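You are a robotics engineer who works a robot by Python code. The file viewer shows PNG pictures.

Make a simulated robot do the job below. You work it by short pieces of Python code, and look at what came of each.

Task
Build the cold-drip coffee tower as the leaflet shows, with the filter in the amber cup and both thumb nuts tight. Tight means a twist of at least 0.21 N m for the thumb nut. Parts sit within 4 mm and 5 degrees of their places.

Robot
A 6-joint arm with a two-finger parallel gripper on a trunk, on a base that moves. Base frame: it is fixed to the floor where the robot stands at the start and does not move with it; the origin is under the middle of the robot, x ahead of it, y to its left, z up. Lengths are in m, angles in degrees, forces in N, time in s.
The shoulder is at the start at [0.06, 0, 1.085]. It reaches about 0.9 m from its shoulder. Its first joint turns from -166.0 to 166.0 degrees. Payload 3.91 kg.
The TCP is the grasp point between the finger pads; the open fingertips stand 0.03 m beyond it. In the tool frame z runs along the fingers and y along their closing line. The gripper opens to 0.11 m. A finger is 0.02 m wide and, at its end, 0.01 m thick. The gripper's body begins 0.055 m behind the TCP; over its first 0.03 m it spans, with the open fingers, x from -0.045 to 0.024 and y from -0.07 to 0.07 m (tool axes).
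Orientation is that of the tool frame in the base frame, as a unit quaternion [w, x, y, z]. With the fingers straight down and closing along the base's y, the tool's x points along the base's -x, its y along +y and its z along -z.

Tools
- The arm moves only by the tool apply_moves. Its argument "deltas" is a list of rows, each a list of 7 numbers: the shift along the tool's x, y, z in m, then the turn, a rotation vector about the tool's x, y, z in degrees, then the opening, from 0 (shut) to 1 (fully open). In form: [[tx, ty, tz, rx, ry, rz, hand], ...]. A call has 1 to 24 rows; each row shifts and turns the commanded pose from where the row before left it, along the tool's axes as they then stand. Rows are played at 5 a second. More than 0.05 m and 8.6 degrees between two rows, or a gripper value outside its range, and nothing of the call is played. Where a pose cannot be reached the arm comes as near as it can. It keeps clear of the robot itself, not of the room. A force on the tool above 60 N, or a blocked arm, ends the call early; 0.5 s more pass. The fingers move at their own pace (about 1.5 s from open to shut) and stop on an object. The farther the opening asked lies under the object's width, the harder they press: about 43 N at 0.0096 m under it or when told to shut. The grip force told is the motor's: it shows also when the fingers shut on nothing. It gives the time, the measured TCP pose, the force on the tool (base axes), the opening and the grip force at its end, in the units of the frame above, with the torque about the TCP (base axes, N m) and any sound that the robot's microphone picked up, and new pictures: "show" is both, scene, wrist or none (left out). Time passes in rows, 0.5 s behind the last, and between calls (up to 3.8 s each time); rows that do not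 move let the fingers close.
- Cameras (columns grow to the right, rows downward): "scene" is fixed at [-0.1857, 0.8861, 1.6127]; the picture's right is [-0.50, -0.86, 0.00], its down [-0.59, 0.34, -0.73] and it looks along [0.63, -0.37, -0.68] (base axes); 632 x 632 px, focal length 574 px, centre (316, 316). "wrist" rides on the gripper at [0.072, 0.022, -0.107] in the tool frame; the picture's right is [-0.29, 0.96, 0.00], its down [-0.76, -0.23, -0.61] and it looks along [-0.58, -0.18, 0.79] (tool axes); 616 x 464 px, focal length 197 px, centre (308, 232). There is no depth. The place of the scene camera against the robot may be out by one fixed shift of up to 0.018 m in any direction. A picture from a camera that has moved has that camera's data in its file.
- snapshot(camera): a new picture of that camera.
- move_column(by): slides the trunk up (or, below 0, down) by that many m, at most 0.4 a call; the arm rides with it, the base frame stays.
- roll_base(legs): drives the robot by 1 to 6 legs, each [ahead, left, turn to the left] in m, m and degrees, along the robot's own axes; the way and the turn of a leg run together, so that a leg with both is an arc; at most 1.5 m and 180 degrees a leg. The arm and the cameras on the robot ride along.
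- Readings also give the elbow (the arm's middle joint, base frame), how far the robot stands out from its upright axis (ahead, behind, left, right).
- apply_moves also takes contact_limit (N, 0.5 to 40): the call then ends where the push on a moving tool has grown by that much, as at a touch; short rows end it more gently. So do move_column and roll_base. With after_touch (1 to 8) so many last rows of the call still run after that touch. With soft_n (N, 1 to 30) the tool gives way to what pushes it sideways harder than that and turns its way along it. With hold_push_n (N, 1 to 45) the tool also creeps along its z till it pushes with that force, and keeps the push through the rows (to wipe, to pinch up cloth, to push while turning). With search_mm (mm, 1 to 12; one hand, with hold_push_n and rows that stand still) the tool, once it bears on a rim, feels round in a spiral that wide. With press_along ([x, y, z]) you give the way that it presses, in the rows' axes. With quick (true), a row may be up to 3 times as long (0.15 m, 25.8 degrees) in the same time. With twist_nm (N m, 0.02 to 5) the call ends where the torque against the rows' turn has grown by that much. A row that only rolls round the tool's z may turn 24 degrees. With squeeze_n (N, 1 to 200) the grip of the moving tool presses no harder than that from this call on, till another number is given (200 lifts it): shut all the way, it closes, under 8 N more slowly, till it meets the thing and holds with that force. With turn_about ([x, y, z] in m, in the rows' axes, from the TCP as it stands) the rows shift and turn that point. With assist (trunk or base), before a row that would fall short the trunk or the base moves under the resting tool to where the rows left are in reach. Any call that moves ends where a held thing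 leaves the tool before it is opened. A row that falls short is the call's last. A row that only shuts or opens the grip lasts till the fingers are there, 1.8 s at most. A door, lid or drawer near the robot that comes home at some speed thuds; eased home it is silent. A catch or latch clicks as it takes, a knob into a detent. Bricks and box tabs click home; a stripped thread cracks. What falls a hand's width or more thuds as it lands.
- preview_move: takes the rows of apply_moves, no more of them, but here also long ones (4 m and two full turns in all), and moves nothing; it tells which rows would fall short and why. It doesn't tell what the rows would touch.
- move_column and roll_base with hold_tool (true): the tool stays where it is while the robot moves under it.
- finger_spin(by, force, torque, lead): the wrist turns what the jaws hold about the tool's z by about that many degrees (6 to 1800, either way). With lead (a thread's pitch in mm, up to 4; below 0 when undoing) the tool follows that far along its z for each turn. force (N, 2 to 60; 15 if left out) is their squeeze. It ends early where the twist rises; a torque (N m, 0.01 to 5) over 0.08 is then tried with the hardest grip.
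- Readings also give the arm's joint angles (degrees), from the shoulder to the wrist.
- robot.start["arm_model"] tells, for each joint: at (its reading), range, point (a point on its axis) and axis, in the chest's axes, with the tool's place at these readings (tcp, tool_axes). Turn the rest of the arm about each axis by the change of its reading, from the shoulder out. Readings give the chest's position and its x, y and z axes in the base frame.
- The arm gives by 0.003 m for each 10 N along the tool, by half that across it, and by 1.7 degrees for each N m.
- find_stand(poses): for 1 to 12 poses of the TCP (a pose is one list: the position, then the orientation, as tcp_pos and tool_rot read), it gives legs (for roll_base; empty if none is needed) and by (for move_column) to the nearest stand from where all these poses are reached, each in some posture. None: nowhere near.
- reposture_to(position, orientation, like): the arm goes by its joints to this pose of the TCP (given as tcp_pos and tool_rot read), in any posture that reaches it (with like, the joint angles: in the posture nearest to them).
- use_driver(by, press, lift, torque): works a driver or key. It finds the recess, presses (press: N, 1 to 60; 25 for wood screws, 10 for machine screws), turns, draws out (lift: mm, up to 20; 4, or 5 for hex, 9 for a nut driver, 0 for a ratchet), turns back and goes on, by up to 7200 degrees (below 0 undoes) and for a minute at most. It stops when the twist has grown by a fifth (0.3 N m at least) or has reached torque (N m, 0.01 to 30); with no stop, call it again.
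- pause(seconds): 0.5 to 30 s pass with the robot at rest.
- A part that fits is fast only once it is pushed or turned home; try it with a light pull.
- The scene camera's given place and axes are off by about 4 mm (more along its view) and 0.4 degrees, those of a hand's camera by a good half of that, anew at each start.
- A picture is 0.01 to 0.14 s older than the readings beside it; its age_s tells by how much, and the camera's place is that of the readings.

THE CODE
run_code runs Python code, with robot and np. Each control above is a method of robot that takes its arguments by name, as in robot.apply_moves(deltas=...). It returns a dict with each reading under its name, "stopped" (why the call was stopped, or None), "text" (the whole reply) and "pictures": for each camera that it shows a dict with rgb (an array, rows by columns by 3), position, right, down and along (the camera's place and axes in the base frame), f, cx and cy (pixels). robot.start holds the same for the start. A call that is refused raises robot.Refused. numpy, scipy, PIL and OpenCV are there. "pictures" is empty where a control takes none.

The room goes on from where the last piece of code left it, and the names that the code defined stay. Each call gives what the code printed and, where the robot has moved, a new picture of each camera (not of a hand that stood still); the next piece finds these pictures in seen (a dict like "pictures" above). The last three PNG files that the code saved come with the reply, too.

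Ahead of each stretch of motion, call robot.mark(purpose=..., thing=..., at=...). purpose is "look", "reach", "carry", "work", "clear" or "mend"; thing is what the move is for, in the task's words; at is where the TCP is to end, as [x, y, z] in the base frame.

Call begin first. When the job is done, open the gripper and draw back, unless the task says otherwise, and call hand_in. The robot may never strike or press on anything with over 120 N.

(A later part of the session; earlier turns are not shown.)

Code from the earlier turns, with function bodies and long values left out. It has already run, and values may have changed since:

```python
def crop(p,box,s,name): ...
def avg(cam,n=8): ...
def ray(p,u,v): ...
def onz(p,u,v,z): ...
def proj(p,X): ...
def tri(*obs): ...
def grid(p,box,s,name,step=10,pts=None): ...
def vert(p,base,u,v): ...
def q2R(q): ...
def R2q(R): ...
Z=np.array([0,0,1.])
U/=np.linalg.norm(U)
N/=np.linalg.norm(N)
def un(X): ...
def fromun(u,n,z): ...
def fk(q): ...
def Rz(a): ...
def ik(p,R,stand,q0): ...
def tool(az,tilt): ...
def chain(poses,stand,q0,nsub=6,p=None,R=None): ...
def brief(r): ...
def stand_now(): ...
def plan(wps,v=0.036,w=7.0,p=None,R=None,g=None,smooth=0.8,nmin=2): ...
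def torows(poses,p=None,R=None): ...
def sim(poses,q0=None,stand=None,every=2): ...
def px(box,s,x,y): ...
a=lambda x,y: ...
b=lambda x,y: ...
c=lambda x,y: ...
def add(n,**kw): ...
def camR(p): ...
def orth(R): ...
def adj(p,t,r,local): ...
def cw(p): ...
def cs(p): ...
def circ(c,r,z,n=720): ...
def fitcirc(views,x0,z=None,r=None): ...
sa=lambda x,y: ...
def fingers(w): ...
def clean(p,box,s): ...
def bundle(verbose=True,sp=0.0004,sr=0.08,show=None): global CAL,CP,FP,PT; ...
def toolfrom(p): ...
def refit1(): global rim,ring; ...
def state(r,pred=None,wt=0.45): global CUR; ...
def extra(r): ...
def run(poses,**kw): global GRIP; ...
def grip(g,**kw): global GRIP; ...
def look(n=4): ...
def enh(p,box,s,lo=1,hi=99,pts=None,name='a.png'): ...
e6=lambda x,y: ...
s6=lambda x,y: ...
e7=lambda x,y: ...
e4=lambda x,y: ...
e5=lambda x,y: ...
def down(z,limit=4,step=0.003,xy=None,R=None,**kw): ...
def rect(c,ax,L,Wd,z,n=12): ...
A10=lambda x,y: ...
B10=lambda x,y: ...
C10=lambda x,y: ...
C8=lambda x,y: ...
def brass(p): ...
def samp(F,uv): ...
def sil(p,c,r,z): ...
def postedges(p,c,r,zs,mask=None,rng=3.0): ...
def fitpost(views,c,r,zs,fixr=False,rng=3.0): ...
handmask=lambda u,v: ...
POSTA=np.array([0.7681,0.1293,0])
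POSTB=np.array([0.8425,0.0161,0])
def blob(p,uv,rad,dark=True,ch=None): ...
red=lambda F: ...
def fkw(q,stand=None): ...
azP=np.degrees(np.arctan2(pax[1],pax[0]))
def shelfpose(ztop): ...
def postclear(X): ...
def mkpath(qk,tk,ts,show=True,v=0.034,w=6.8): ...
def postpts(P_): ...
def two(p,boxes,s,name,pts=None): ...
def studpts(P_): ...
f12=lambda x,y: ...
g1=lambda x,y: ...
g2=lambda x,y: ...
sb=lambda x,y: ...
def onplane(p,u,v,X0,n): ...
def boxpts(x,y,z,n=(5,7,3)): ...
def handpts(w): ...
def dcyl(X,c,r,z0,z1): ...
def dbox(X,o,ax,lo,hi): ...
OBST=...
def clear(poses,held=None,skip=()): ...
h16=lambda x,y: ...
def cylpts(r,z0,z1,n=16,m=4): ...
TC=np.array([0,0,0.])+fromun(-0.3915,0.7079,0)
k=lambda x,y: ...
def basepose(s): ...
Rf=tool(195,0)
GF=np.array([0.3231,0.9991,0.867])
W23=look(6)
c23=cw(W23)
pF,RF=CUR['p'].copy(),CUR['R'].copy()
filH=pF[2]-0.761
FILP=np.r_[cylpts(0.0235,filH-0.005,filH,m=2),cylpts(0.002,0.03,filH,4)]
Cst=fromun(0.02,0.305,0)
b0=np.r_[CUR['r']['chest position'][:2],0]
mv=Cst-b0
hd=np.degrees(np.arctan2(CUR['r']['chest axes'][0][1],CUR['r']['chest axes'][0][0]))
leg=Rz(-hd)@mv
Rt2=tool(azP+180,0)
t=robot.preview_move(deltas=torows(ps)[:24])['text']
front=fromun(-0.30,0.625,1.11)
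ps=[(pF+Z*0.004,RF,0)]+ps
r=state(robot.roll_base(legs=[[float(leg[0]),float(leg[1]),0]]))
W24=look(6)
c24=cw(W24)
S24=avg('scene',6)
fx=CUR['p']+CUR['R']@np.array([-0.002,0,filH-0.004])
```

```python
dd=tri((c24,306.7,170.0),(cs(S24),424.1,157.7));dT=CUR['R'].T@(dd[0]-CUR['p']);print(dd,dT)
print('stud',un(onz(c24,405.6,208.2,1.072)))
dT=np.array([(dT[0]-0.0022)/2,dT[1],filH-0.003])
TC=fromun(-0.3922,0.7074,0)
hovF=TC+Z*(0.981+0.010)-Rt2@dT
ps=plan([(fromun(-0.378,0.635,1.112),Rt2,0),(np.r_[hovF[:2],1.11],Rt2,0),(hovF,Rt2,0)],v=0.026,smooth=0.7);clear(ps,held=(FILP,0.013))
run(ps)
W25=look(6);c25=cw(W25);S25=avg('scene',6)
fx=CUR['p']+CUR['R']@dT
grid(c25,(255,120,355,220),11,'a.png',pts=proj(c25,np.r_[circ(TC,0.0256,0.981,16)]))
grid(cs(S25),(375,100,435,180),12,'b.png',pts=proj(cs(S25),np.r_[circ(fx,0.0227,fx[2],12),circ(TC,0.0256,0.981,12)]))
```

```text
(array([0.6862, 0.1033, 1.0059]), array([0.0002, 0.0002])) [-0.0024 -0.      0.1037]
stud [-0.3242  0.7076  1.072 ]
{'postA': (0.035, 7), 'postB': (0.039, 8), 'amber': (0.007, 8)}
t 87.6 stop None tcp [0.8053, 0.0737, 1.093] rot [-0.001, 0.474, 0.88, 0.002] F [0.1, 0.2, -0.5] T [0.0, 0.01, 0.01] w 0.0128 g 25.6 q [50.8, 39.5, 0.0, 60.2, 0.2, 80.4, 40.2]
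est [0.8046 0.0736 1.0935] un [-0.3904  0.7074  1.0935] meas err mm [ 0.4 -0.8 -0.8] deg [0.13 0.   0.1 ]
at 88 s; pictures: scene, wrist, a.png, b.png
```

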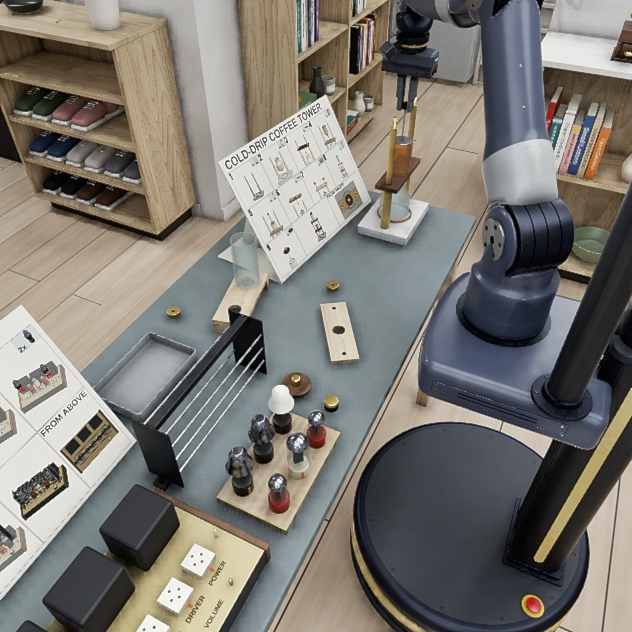

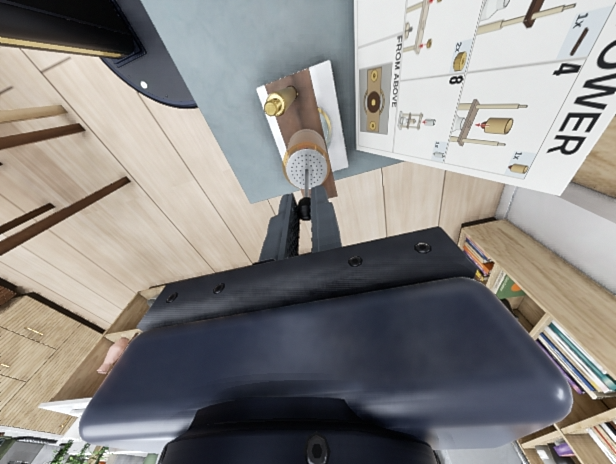

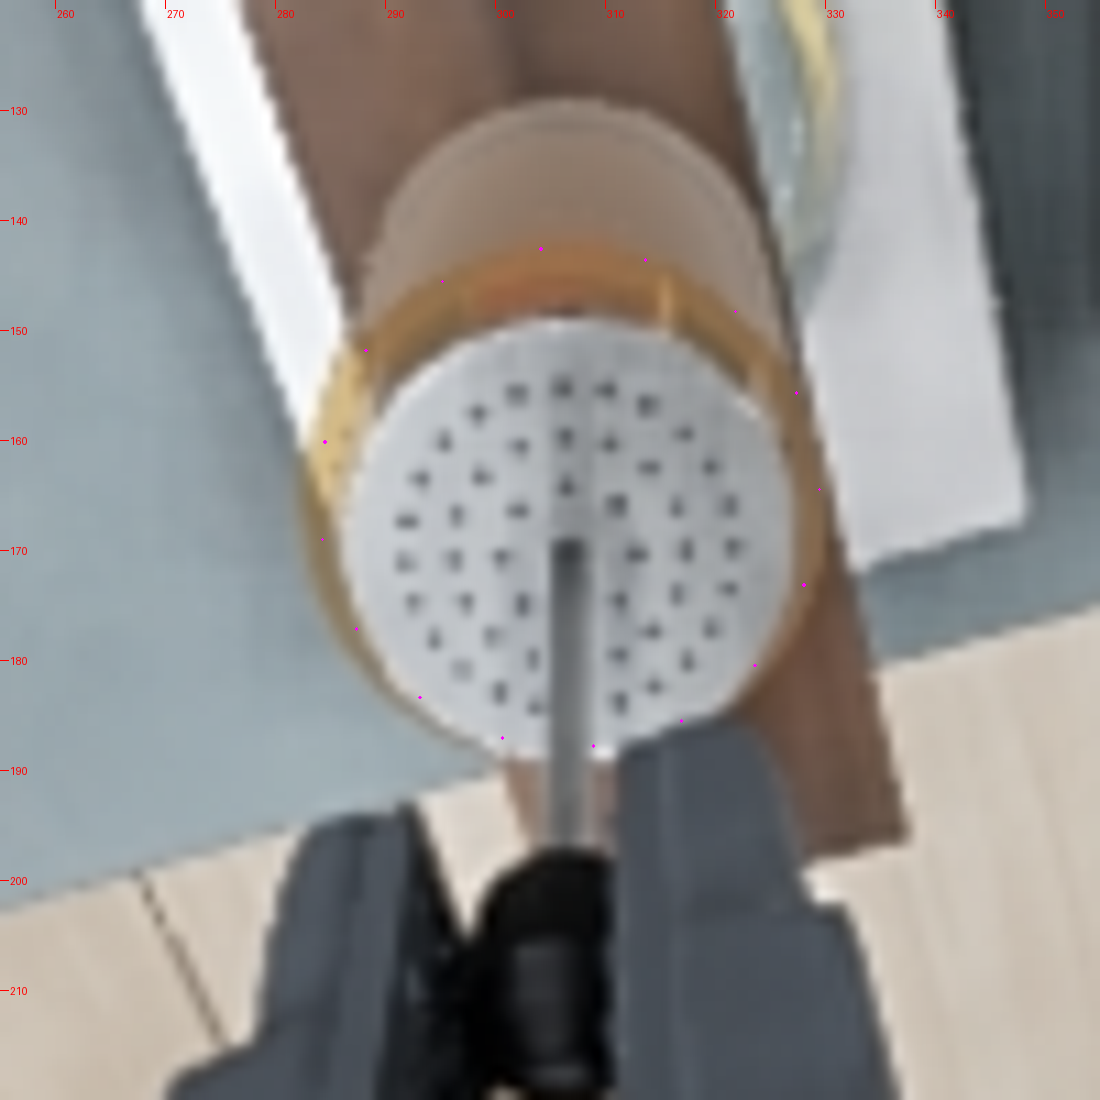

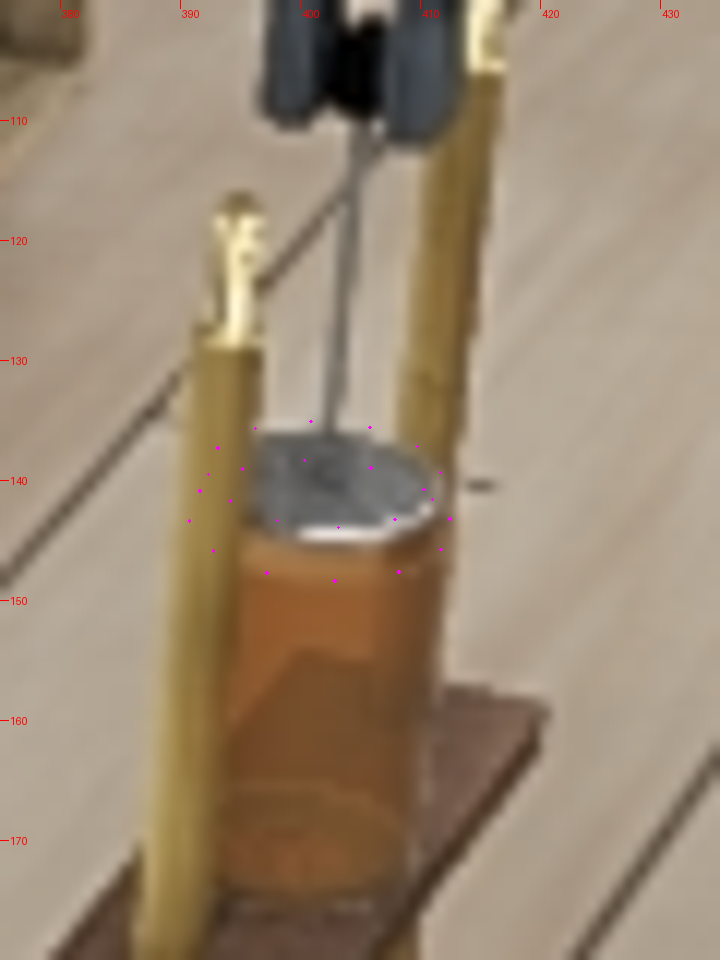

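```python
xy=TC-Rt2@dT-0.0002*N
r=down(0.909+filH-0.003,3,step=0.005,xy=xy,R=Rt2)
print('filter bottom z',CUR['p'][2]-filH)
W26=look(6);c26=cw(W26);S26=avg('scene',6)
grid(c26,(245,120,365,240),9,'a.png')
grid(cs(S26),(375,100,435,190),11,'b.png')
```

```text
t 91.5 stop stopped in row 17: the force on the tool changed by as much as was asked; the commanded pose now lies on the row's line, as far along as the tool got tcp [0.8059, 0.0737, 1.0209] rot [-0.001, 0.476, 0.879, 0.001] F [1.0, 0.1, 0.1] T [0.02, 0.02, -0.01] w 0.0128 g 24.8 q [50.7, 43.6, 0.0, 66.2, 0.2, 70.3, 40.6]
  > stopped in row 17: the force on the tool changed by as much as was asked; the commanded pose now lies on the row's line, as far along as the tool got
est [0.8054 0.0739 1.0209] un [-0.3906  0.7082  1.0209] meas err mm [ 1.2 -0.   9. ] deg [ 0.16  0.08 -0.15]
filter bottom z 0.9149947623529814
at 91 s; pictures: scene, wrist, a.png, b.png
```

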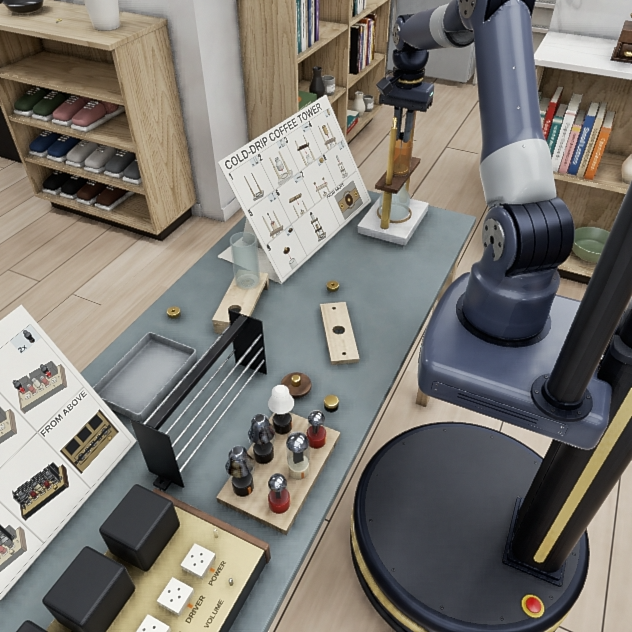

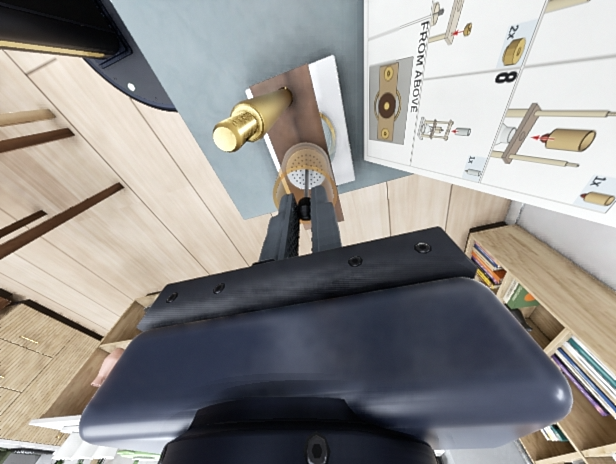

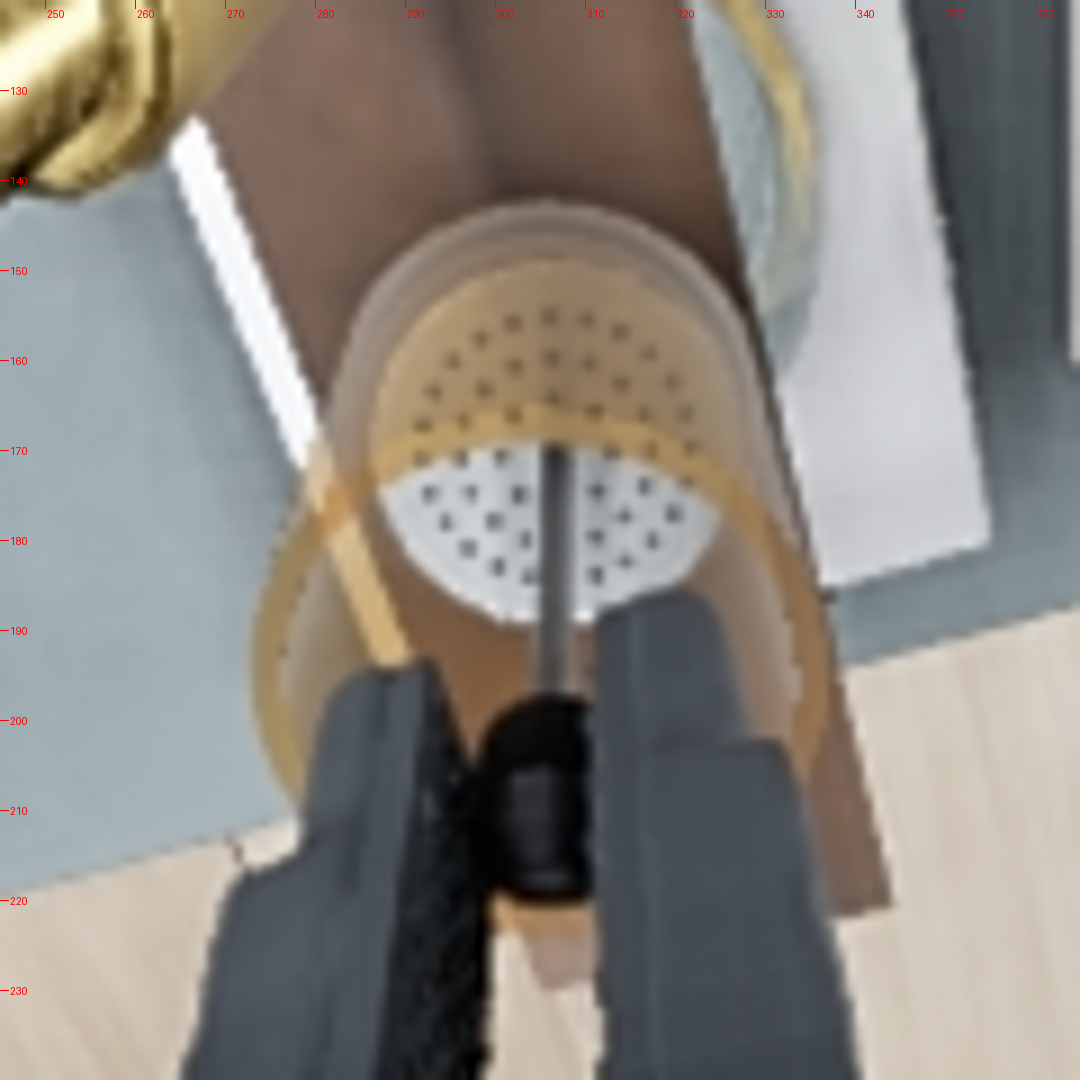

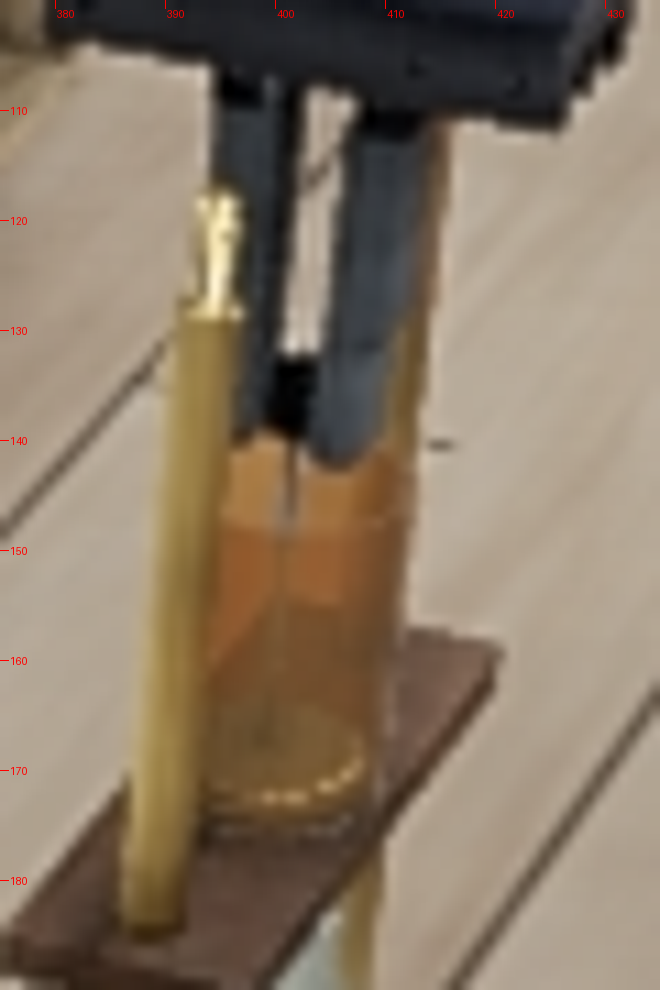

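```python
lax=PT['L1']-PT['L3'];azL=np.degrees(np.arctan2(lax[1],lax[0]));lax[2]=0;lax/=np.linalg.norm(lax);Rl=tool(azL,0);print(azL)
LC_=np.r_[PT['L2'][:2],0]
OBST['filter']=lambda X:dcyl(X,TC,0.007,0.98,1.006)
robot.mark(purpose='clear',thing='filter',at=fromun(-0.38,0.64,1.075).tolist())
grip(0.03,squeeze_n=200)
p0=CUR['p']
ps=plan([(p0+Z*0.055,Rt2,0.034),(fromun(-0.375,0.635,1.085),Rt2,0.045),(fromun(-0.27,0.625,1.06),tool(128,0),0.06),(LC_+Z*0.93-U*0.03,tool(azL-2,0),0.078),(LC_+Z*0.845,Rl,0.078)],v=0.042,smooth=0.7)
print(len(ps));clear(ps);sim(ps,every=6)
t=robot.preview_move(deltas=torows(ps))['text'];print(t);assert 'every row' in t
robot.mark(purpose='reach',thing='light plank',at=(LC_+Z*0.7925).tolist())
run(ps)
W27=look(6);c27=cw(W27);S27=avg('scene',6)
grid(c27,(225,40,395,270),5.5,'a.png',pts=proj(c27,np.r_[rect(PT['L2'],lax,0.169,0.055,0.7712),[PT['L1'],PT['L2'],PT['L3']]]))
grid(cs(S27),(360,85,450,250),7,'b.png')
```

```text
156.63774607415138
t 92.0 stop None tcp [0.8055, 0.0738, 1.0209] rot [-0.002, 0.476, 0.879, 0.001] F [-0.2, -0.7, 0.1] T [0.0, 0.01, 0.0] w 0.0295 g 0.1 q [50.7, 43.6, 0.0, 66.3, 0.2, 70.3, 40.6]
  > mean force: [0.07, -0.16, -0.05]
est [0.8051 0.074  1.0209]
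18
{'postA': (0.029, 4), 'postB': (0.024, 0), 'amber': (0.021, 0), 'table': (0.054, 17), 'filter': (0.008, 0)}
0 [-0.39   0.708  1.032] [51. 43.  0. 66.  0. 72. 41.] step 1 
6 [-0.267  0.628  1.057] [48. 21.  0. 95. -0. 64. 38.] step 7 
12 [-0.047  0.66   0.959] [ 13.  21.   0. 118.  -0.  41.  53.] step 7 
17 [0.048 0.67  0.845] [ -5.  42.   0. 118.  -0.  20.  63.] step 2 
every row is in reach
t 96.4 stop None tcp [0.5267, 0.4159, 0.8447] rot [-0.002, 0.201, 0.98, -0.003] F [0.6, -0.1, -0.4] T [0.0, 0.02, 0.03] w 0.0778 g 0.1 q [-4.6, 41.8, 0.0, 118.6, -0.2, 20.0, 62.4]
est [0.5274 0.4157 0.8448] un [0.0483 0.6698 0.8448] meas err mm [-0.4 -0.2 -0.4] deg [-0.17  0.16  0.15]
at 96 s; pictures: scene, wrist, a.png, b.png
```

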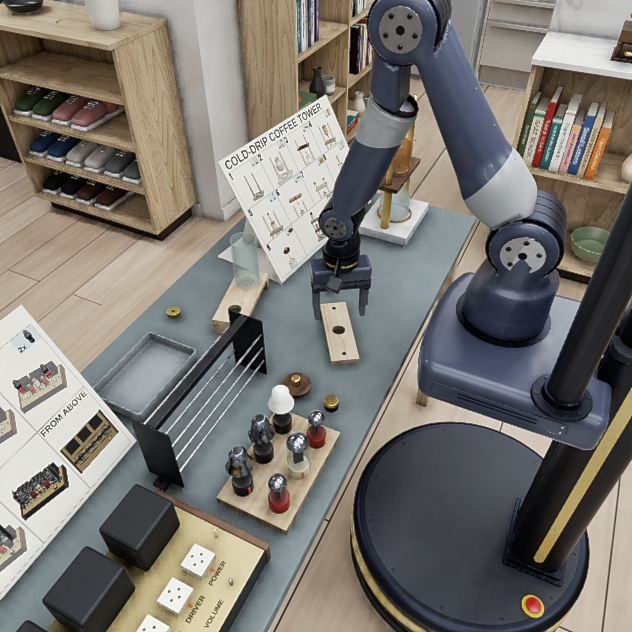

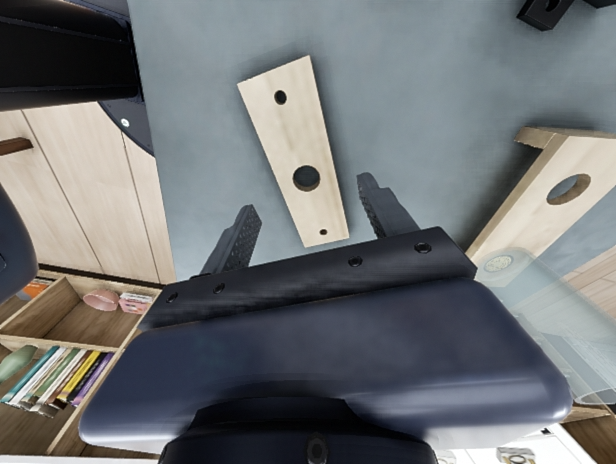

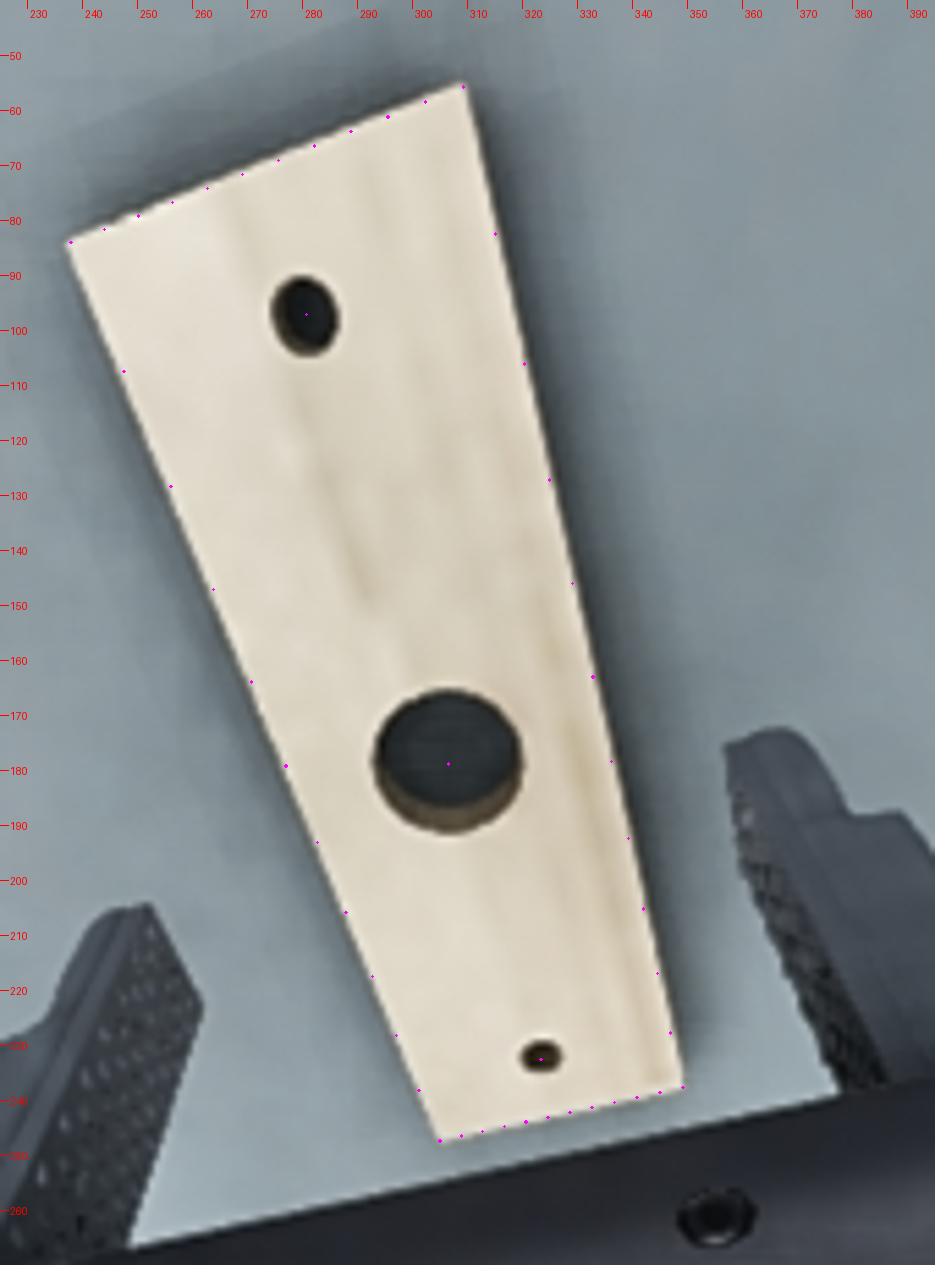

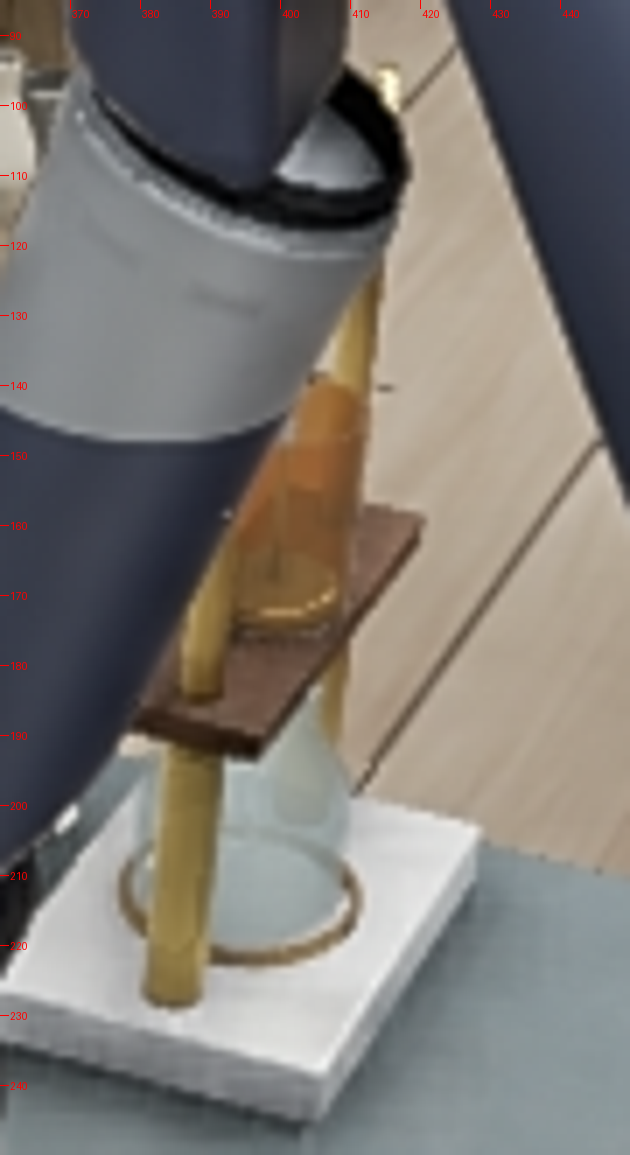

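```python
gray=lambda F:F.mean(2)
HL=[]
for uv,rad in (((280.6,97.4),6.6),((306.5,178.3),13.3),((323.4,232),3.4)):
    pts,el=blob(c27,uv,rad,ch=gray);HL.append(fitcirc([(c27,pts)],np.r_[onz(c27,*uv,0.7712),0.005],z=0.7712))
lax=HL[0][:3]-HL[2][:3];print(np.linalg.norm(lax));azL=np.degrees(np.arctan2(lax[1],lax[0]));Rl=tool(azL,0);print(azL)
GL=np.r_[HL[1][:2],0.7925]
run(plan([(GL+Z*0.005,Rl,0.072)],v=0.018))
run([(GL+Z*0.002,Rl,0.072),(GL,Rl,0.072)],contact_limit=4)
grip(0)
W28=look(6);c28=cw(W28)
grid(c28,(205,40,395,270),5.5,'a.png',pts=proj(c28,np.r_[[h[:3] for h in HL]]))
```

```text
circle [0.4652 0.4424 0.7712 0.0046] un [0.1053 0.6332 0.7712] rms 0.14
circle [0.5277 0.4157 0.7712 0.0133] un [0.0481 0.6701 0.7712] rms 0.13
circle [0.5898 0.3891 0.7712 0.0043] un [-0.0087  0.7066  0.7712] rms 0.1
0.1355266220566089
156.88260028098935
t 98.5 stop None tcp [0.5275, 0.4159, 0.7973] rot [0.004, 0.2, 0.98, -0.001] F [-0.6, -1.0, 0.1] T [-0.02, 0.0, -0.02] w 0.0722 g 0.0 q [-4.7, 50.9, 0.0, 117.0, -2.1, 12.1, 64.4]
est [0.528  0.4156 0.7976] un [0.0479 0.6702 0.7976] meas err mm [ 0.4 -0.1  0.2] deg [-0.14 -0.22  0.04]
t 99.2 stop None tcp [0.5265, 0.4145, 0.7914] rot [-0.001, 0.201, 0.98, -0.001] F [-0.1, -0.4, 0.6] T [-0.02, 0.03, -0.03] w 0.0722 g 0.1 q [-4.4, 52.1, 0.0, 116.7, 0.0, 11.4, 62.1]
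est [0.5273 0.4151 0.7919] un [0.0479 0.6694 0.7919] meas err mm [-0.8 -1.  -1.1] deg [-0.05  0.09 -0.  ]
t 100.3 stop None tcp [0.5262, 0.4147, 0.7911] rot [0.001, 0.201, 0.98, 0.001] F [0.3, 0.0, -0.5] T [0.03, 0.01, 0.01] w 0.0549 g 42.7 q [-4.4, 52.1, 0.0, 116.9, 0.4, 10.8, 61.8]
  > mean force: [-0.02, -0.14, 0.12]
est [0.5272 0.4149 0.7914]
at 100 s; pictures: scene, wrist, a.png
```

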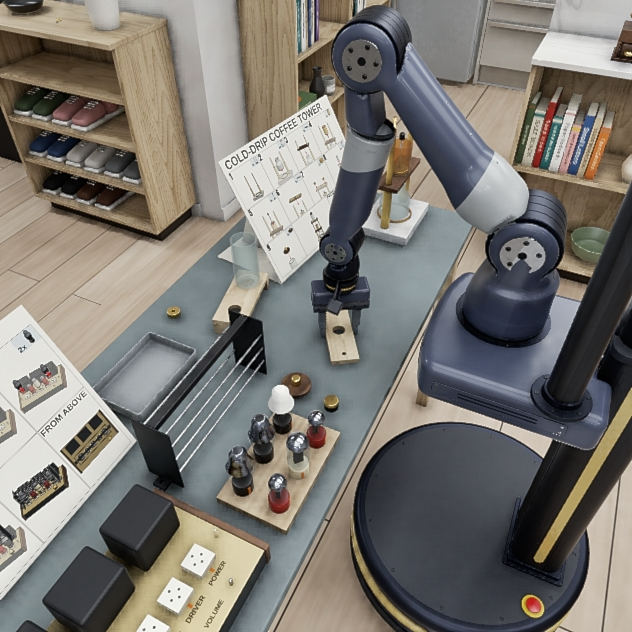

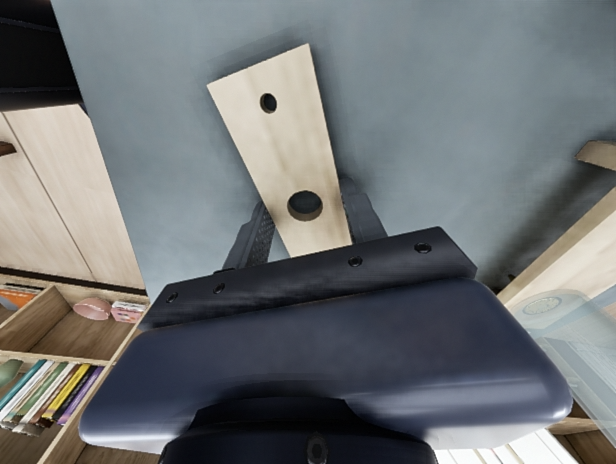

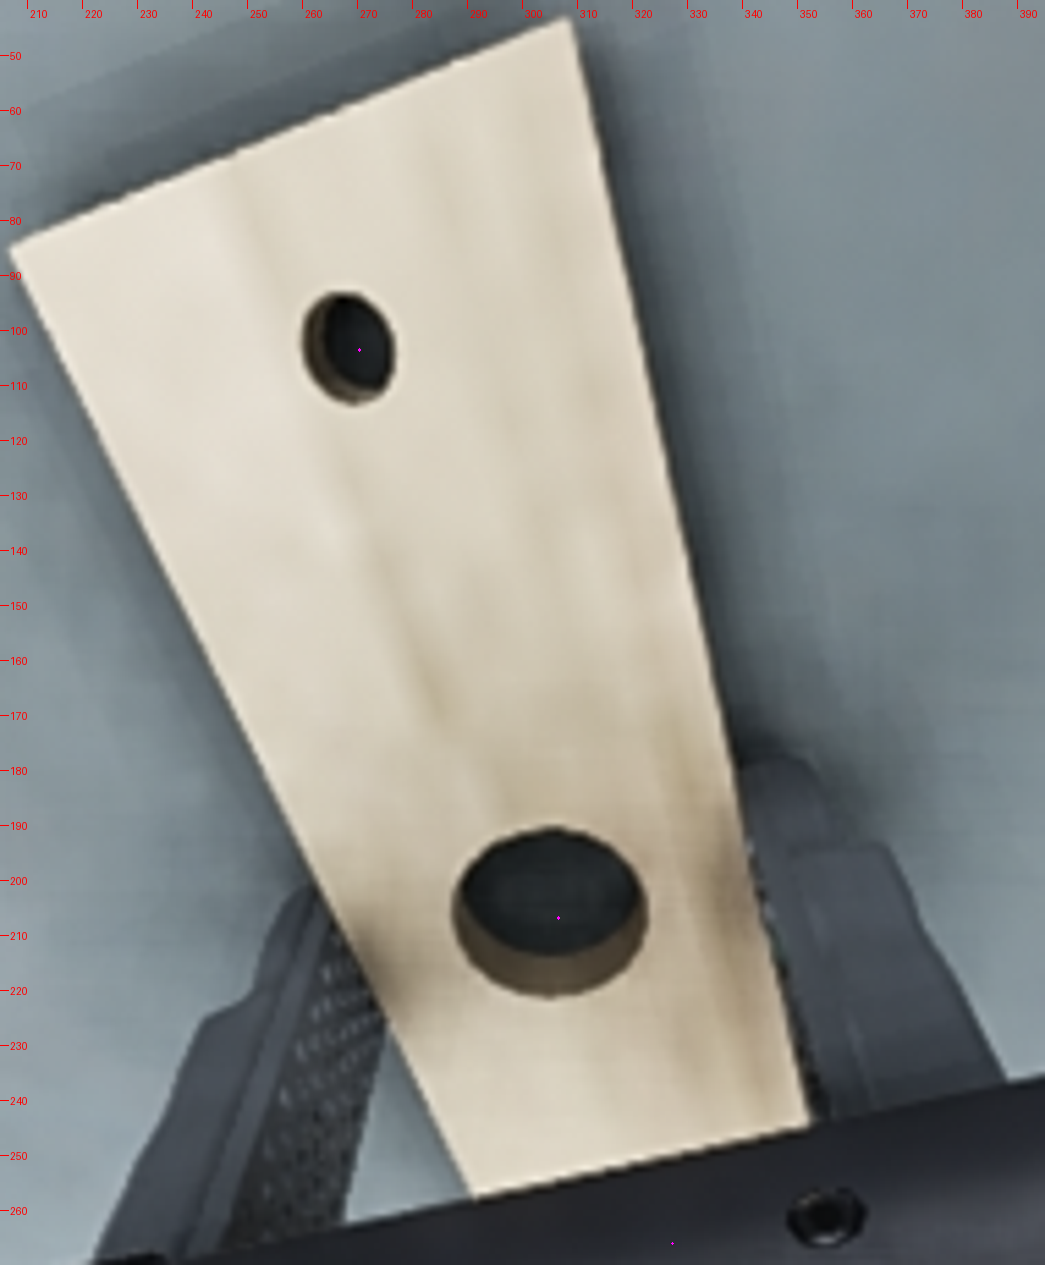

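```python
HL=[]
for uv,rad in (((268.5,103.2),9.3),((305.2,205.7),16.6)):
    pts,el=blob(c28,uv,rad,ch=gray);HL.append(fitcirc([(c28,pts)],np.r_[onz(c28,*uv,0.7712),0.005],z=0.7712))
print(np.linalg.norm(HL[0][:2]-HL[1][:2]))
pL,RL=CUR['p'].copy(),CUR['R'].copy()
lA=RL.T@(HL[0][:3]-pL);lM=RL.T@(HL[1][:3]-pL);print(lA,lM,RL.T@Z)
lB=2*lM-lA
STA=fromun(-0.3243,0.7081,0);STB=fromun(-0.4599,0.7064,0);TC=(STA+STB)/2
v_=STA-STB;azP2=np.degrees(np.arctan2(v_[1],v_[0]));print(azP2,azP+180)
yawin=np.degrees(np.arctan2(-(lA-lM)[1],(lA-lM)[0]));print('yaw in hand',yawin)
Rp=tool(azP2-yawin*0.7,0)
def plankpose(ztop): return TC+Z*ztop-Rp@lM
hovL=plankpose(1.072+0.010+0.004)
PL=boxpts((-.0845,.0845),(-.0275,.0275),(lM[2],lM[2]+0.01),(18,6,2))
ps=plan([(pL+Z*0.08,RL,0),(fromun(-0.12,0.675,1.07),tool(138,0),0),(fromun(-0.25,0.695,1.145),tool(126,0),0),(hovL+Z*0.035+U*0.02,Rp,0),(hovL+Z*0.012,Rp,0)],v=0.04,smooth=0.7)
ps+=[(hovL+Z*0.004,Rp,0),(hovL,Rp,0)]
print(len(ps));clear(ps[:-3],held=(PL,0.055),skip=('table',));sim(ps,every=6)
t=robot.preview_move(deltas=torows(ps))['text'];print(t);assert 'every row' in t
```

```text
circle [0.4645 0.4416 0.7712 0.0047] un [0.105  0.6322 0.7712] rms 0.14
circle [0.5271 0.4148 0.7712 0.0133] un [0.0478 0.669  0.7712] rms 0.15
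0.06802680360847282
[ 0.0681 -0.0002  0.0202] [ 0.0001 -0.0002  0.0202] [-0.0003  0.001  -1.    ]
123.40079055928517 123.3146705749252
yaw in hand -0.019201639210580566
21
{'postA': (0.022, 17), 'postB': (0.022, 17)}
0 [0.048 0.669 0.802] [ -5.  50.   0. 117.  -0.  13.  62.] step 2 
6 [-0.047  0.672  0.984] [ 13.  19.   0. 114.  -0.  47.  55.] step 6 
12 [-0.219  0.69   1.126] [37. 18.  0. 85. -0. 76. 49.] step 6 
18 [-0.392  0.707  1.118] [51. 39.  0. 57. -0. 84. 40.] step 1 
20 [-0.392  0.707  1.106] [51. 39.  0. 58. -0. 83. 40.] step 1 
every row is in reach
at 100 s; pictures: scene, wrist
```

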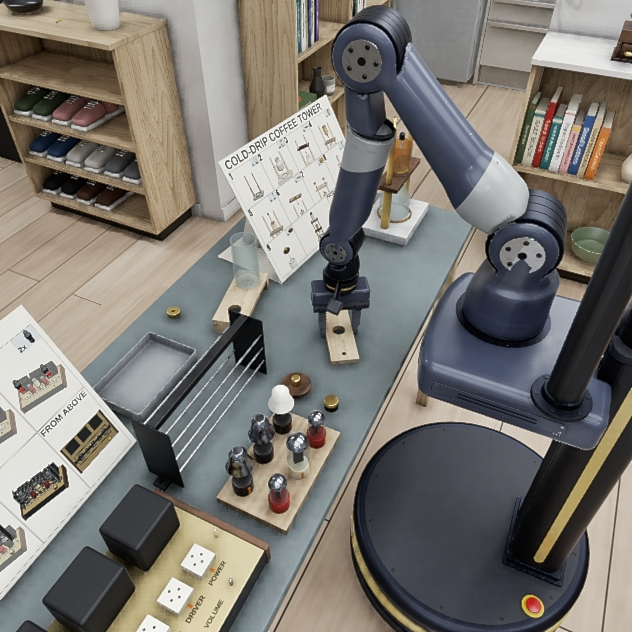

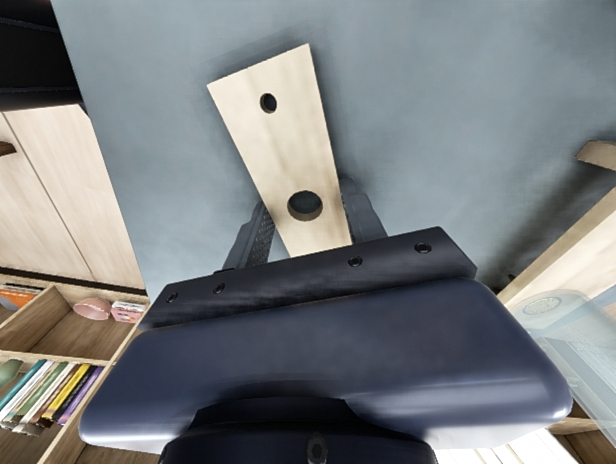

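```python
robot.mark(purpose='carry',thing='light plank',at=plankpose(1.0575).tolist())
run(ps)
W29=look(8);c29=cw(W29);S29=avg('scene',8)
hA=CUR['p']+CUR['R']@lA;hB=CUR['p']+CUR['R']@lB;print(un(hA),un(hB))
two(c29,[(248,80,293,125),(283,183,328,228)],14,'a.png',pts=proj(c29,np.r_[circ(STA,0.0031,1.072,10),circ(TC,0.0065,1.006,8)]))
grid(cs(S29),(365,70,445,150),12,'b.png',pts=proj(cs(S29),np.r_[[hA,hB],rect((hA+hB)/2,(hA-hB)/np.linalg.norm(hA-hB),0.169,0.055,hA[2])]))
```

```text
t 105.4 stop None tcp [0.804, 0.0713, 1.1064] rot [0.0, 0.474, 0.881, 0.001] F [-0.1, -0.2, -1.0] T [0.0, 0.02, -0.03] w 0.0549 g 42.6 q [51.0, 39.0, 0.0, 58.8, 0.2, 82.2, 40.1]
est [0.805  0.0719 1.106 ] un [-0.392   0.7068  1.106 ] meas err mm [-1.1 -0.3 -0.4] deg [0.09 0.02 0.02]
[-0.3238  0.7075  1.0859] [-0.4599  0.7058  1.0857]
at 105 s; pictures: scene, wrist, a.png, b.png
```

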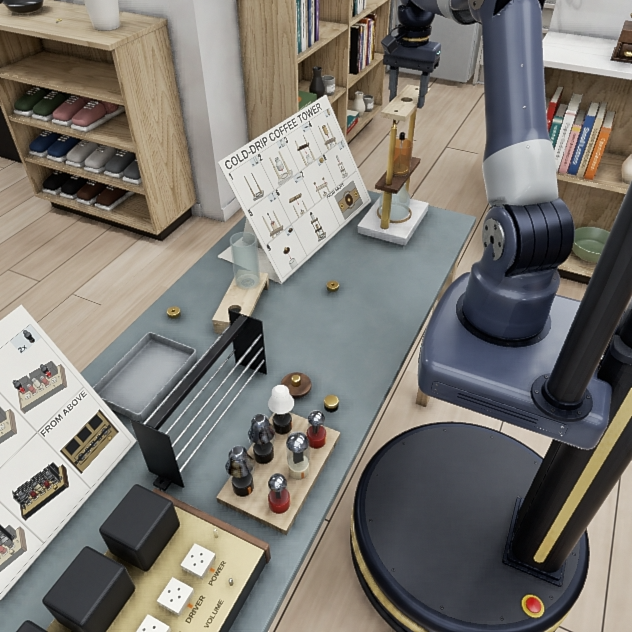

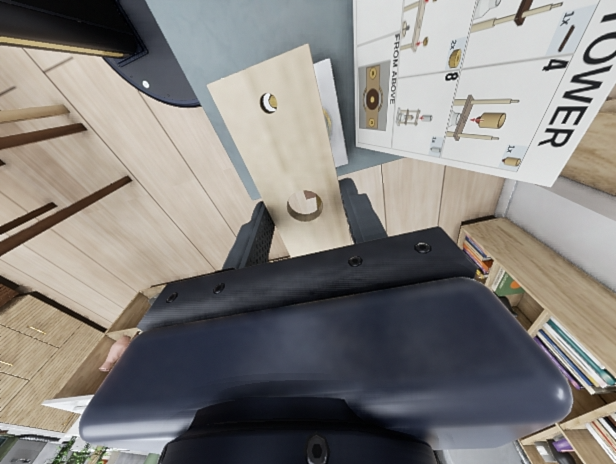

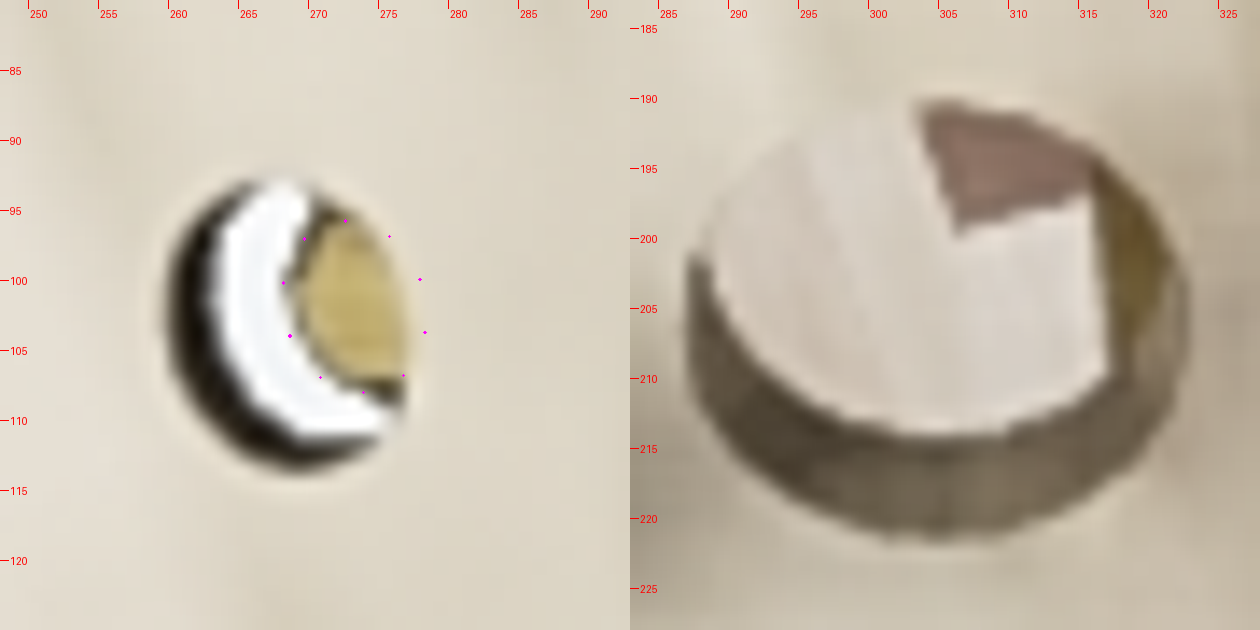

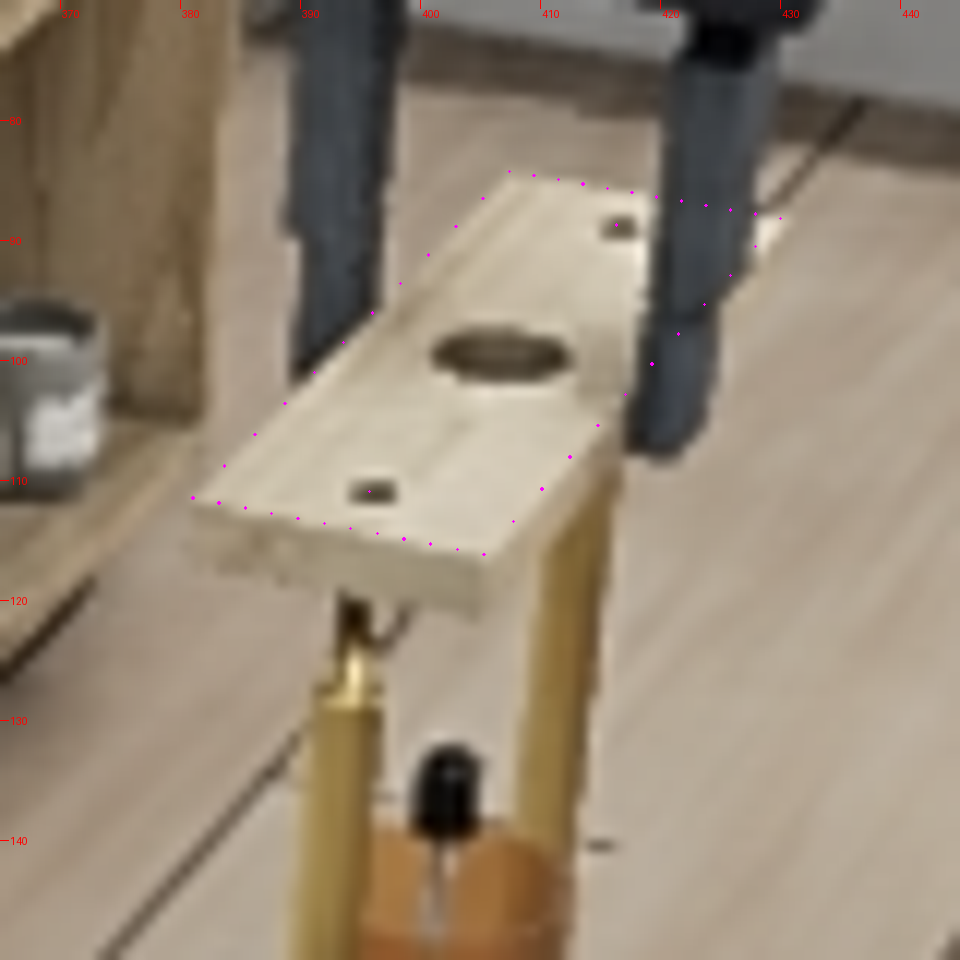

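```python
sa_=fitcirc([(c29,[(272.3,95.8),(270.3,98.2),(269.7,101),(270.6,104.3),(272.5,106.3),(275,107)])],np.r_[STA[:2],1.072,0.003],z=1.072,r=0.0031)
print('stud-hole',(un(sa_[:3])-un(hA))*1000)
# post B edge through the middle hole
for z in (0.92,0.94,0.96): print(z,proj(c29,np.array(sil(c29,STB,0.0066,z)[0])).round(1).tolist())
# scene: column centres of posts and holes
def cen(p,u0,u1,v0,v1,ch):
    A=ch(p['rgb'][v0:v1,u0:u1].astype(float));A=np.maximum(A-np.percentile(A,45),0);vv,uu=np.mgrid[v0:v1,u0:u1]+0.5;return (A*uu).sum()/A.sum(),(A*vv).sum()/A.sum()
dk=lambda F:-F.mean(2)
hs=[cen(S29,393,399,109,114,dk),cen(S29,414,419,87,91,dk)];print(hs)
c=cs(S29)
for h_,st_,nm in zip(hs,(STA,STB),'AB'):
    o,d=ray(c,*h_);X=o+d*((st_-o)@U)/(d@U)
    pv=fitpost([('S',CP['S'],None)],st_,0.0066,np.arange(0.96,1.042,0.003),fixr=True)
    o2,d2=ray(c,*proj(c,np.r_[pv[:2],1.04]));Y=o2+d2*((st_-o2)@U)/(d2@U)
    print(nm,un(X),un(Y))
print('W25 stud');c=c25;two(c25,[(255,80,300,125)],14,'a.png',pts=proj(c25,np.r_[circ(STA,0.0031,1.072,10),circ(STA,0.0066,1.0475,10)]))
```

```text
circle [0.769  0.1293 1.072  0.0031] un [-0.3243  0.7092  1.072 ] rms 0.14
stud-hole [ -0.4119   1.6835 -13.9064]
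0.92 [[315.1, 190.2], [323.2, 189.2]]
0.94 [[315.4, 195.9], [324.0, 194.9]]
0.96 [[315.8, 202.3], [324.9, 201.3]]
[(np.float64(396.1540684748778), np.float64(111.12872387727879)), (np.float64(416.6887624060627), np.float64(89.05541110441703))]
post [0.885  0.0348 0.0066] un [-0.4676  0.7522] mad 0.13  S:28 +0.02
A [-0.3243  0.7068  1.0855] [-0.3243  0.7072  1.1021]
post [0.8561 0.0038 0.0066] un [-0.477   0.7109] mad 0.1  S:56 -0.00
B [-0.4599  0.705   1.0851] [-0.4599  0.7061  1.0474]
W25 stud
at 105 s; pictures: a.png
```

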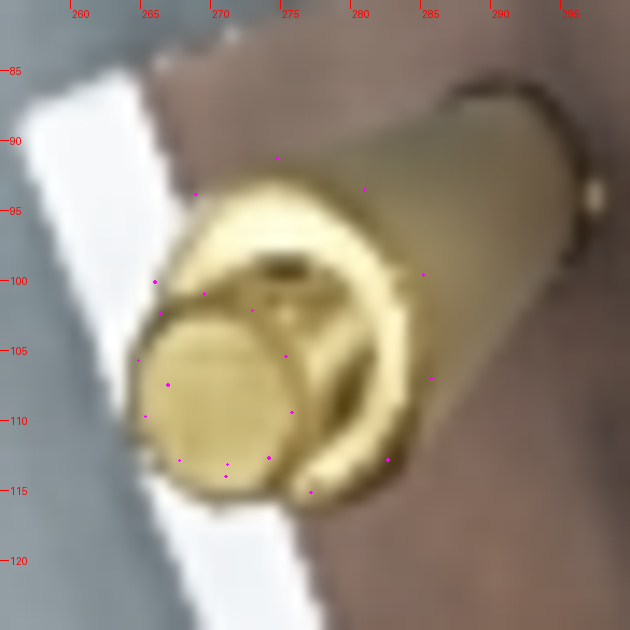

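```python
xy=CUR['p']+0.0014*N-0.0004*U
z0=CUR['p'][2]
poses=[(np.r_[xy[:2],z0-0.001],CUR['R'],0)]+[(np.r_[xy[:2],z],CUR['R'],0) for z in np.linspace(z0-0.002,plankpose(1.054)[2],11)]
r=run(poses,contact_limit=4)
hA=CUR['p']+CUR['R']@lA;hB=CUR['p']+CUR['R']@lB;print(un(hA),un(hB))
W30=look(8);c30=cw(W30);S30=avg('scene',8)
two(c30,[(238,80,293,135)],14,'a.png')
grid(cs(S30),(365,70,445,150),12,'b.png')
```

```text
t 108.3 stop stopped in row 12: the force on the tool changed by as much as was asked; the commanded pose now lies on the row's line, as far along as the tool got tcp [0.8057, 0.0732, 1.0797] rot [0.0, 0.473, 0.881, 0.002] F [0.0, 0.6, -1.1] T [-0.02, 0.02, 0.0] w 0.0549 g 43.1 q [50.8, 40.3, 0.0, 61.0, 0.1, 78.7, 40.2]
  > stopped in row 12: the force on the tool changed by as much as was asked; the commanded pose now lies on the row's line, as far along as the tool got
est [0.8051 0.0729 1.0803] un [-0.3912  0.7074  1.0803] meas err mm [-1.3  0.5  6.1] deg [ 0.09 -0.07  0.11]
[-0.3231  0.708   1.0603] [-0.4591  0.7066  1.06  ]
at 108 s; pictures: scene, wrist, a.png, b.png
```

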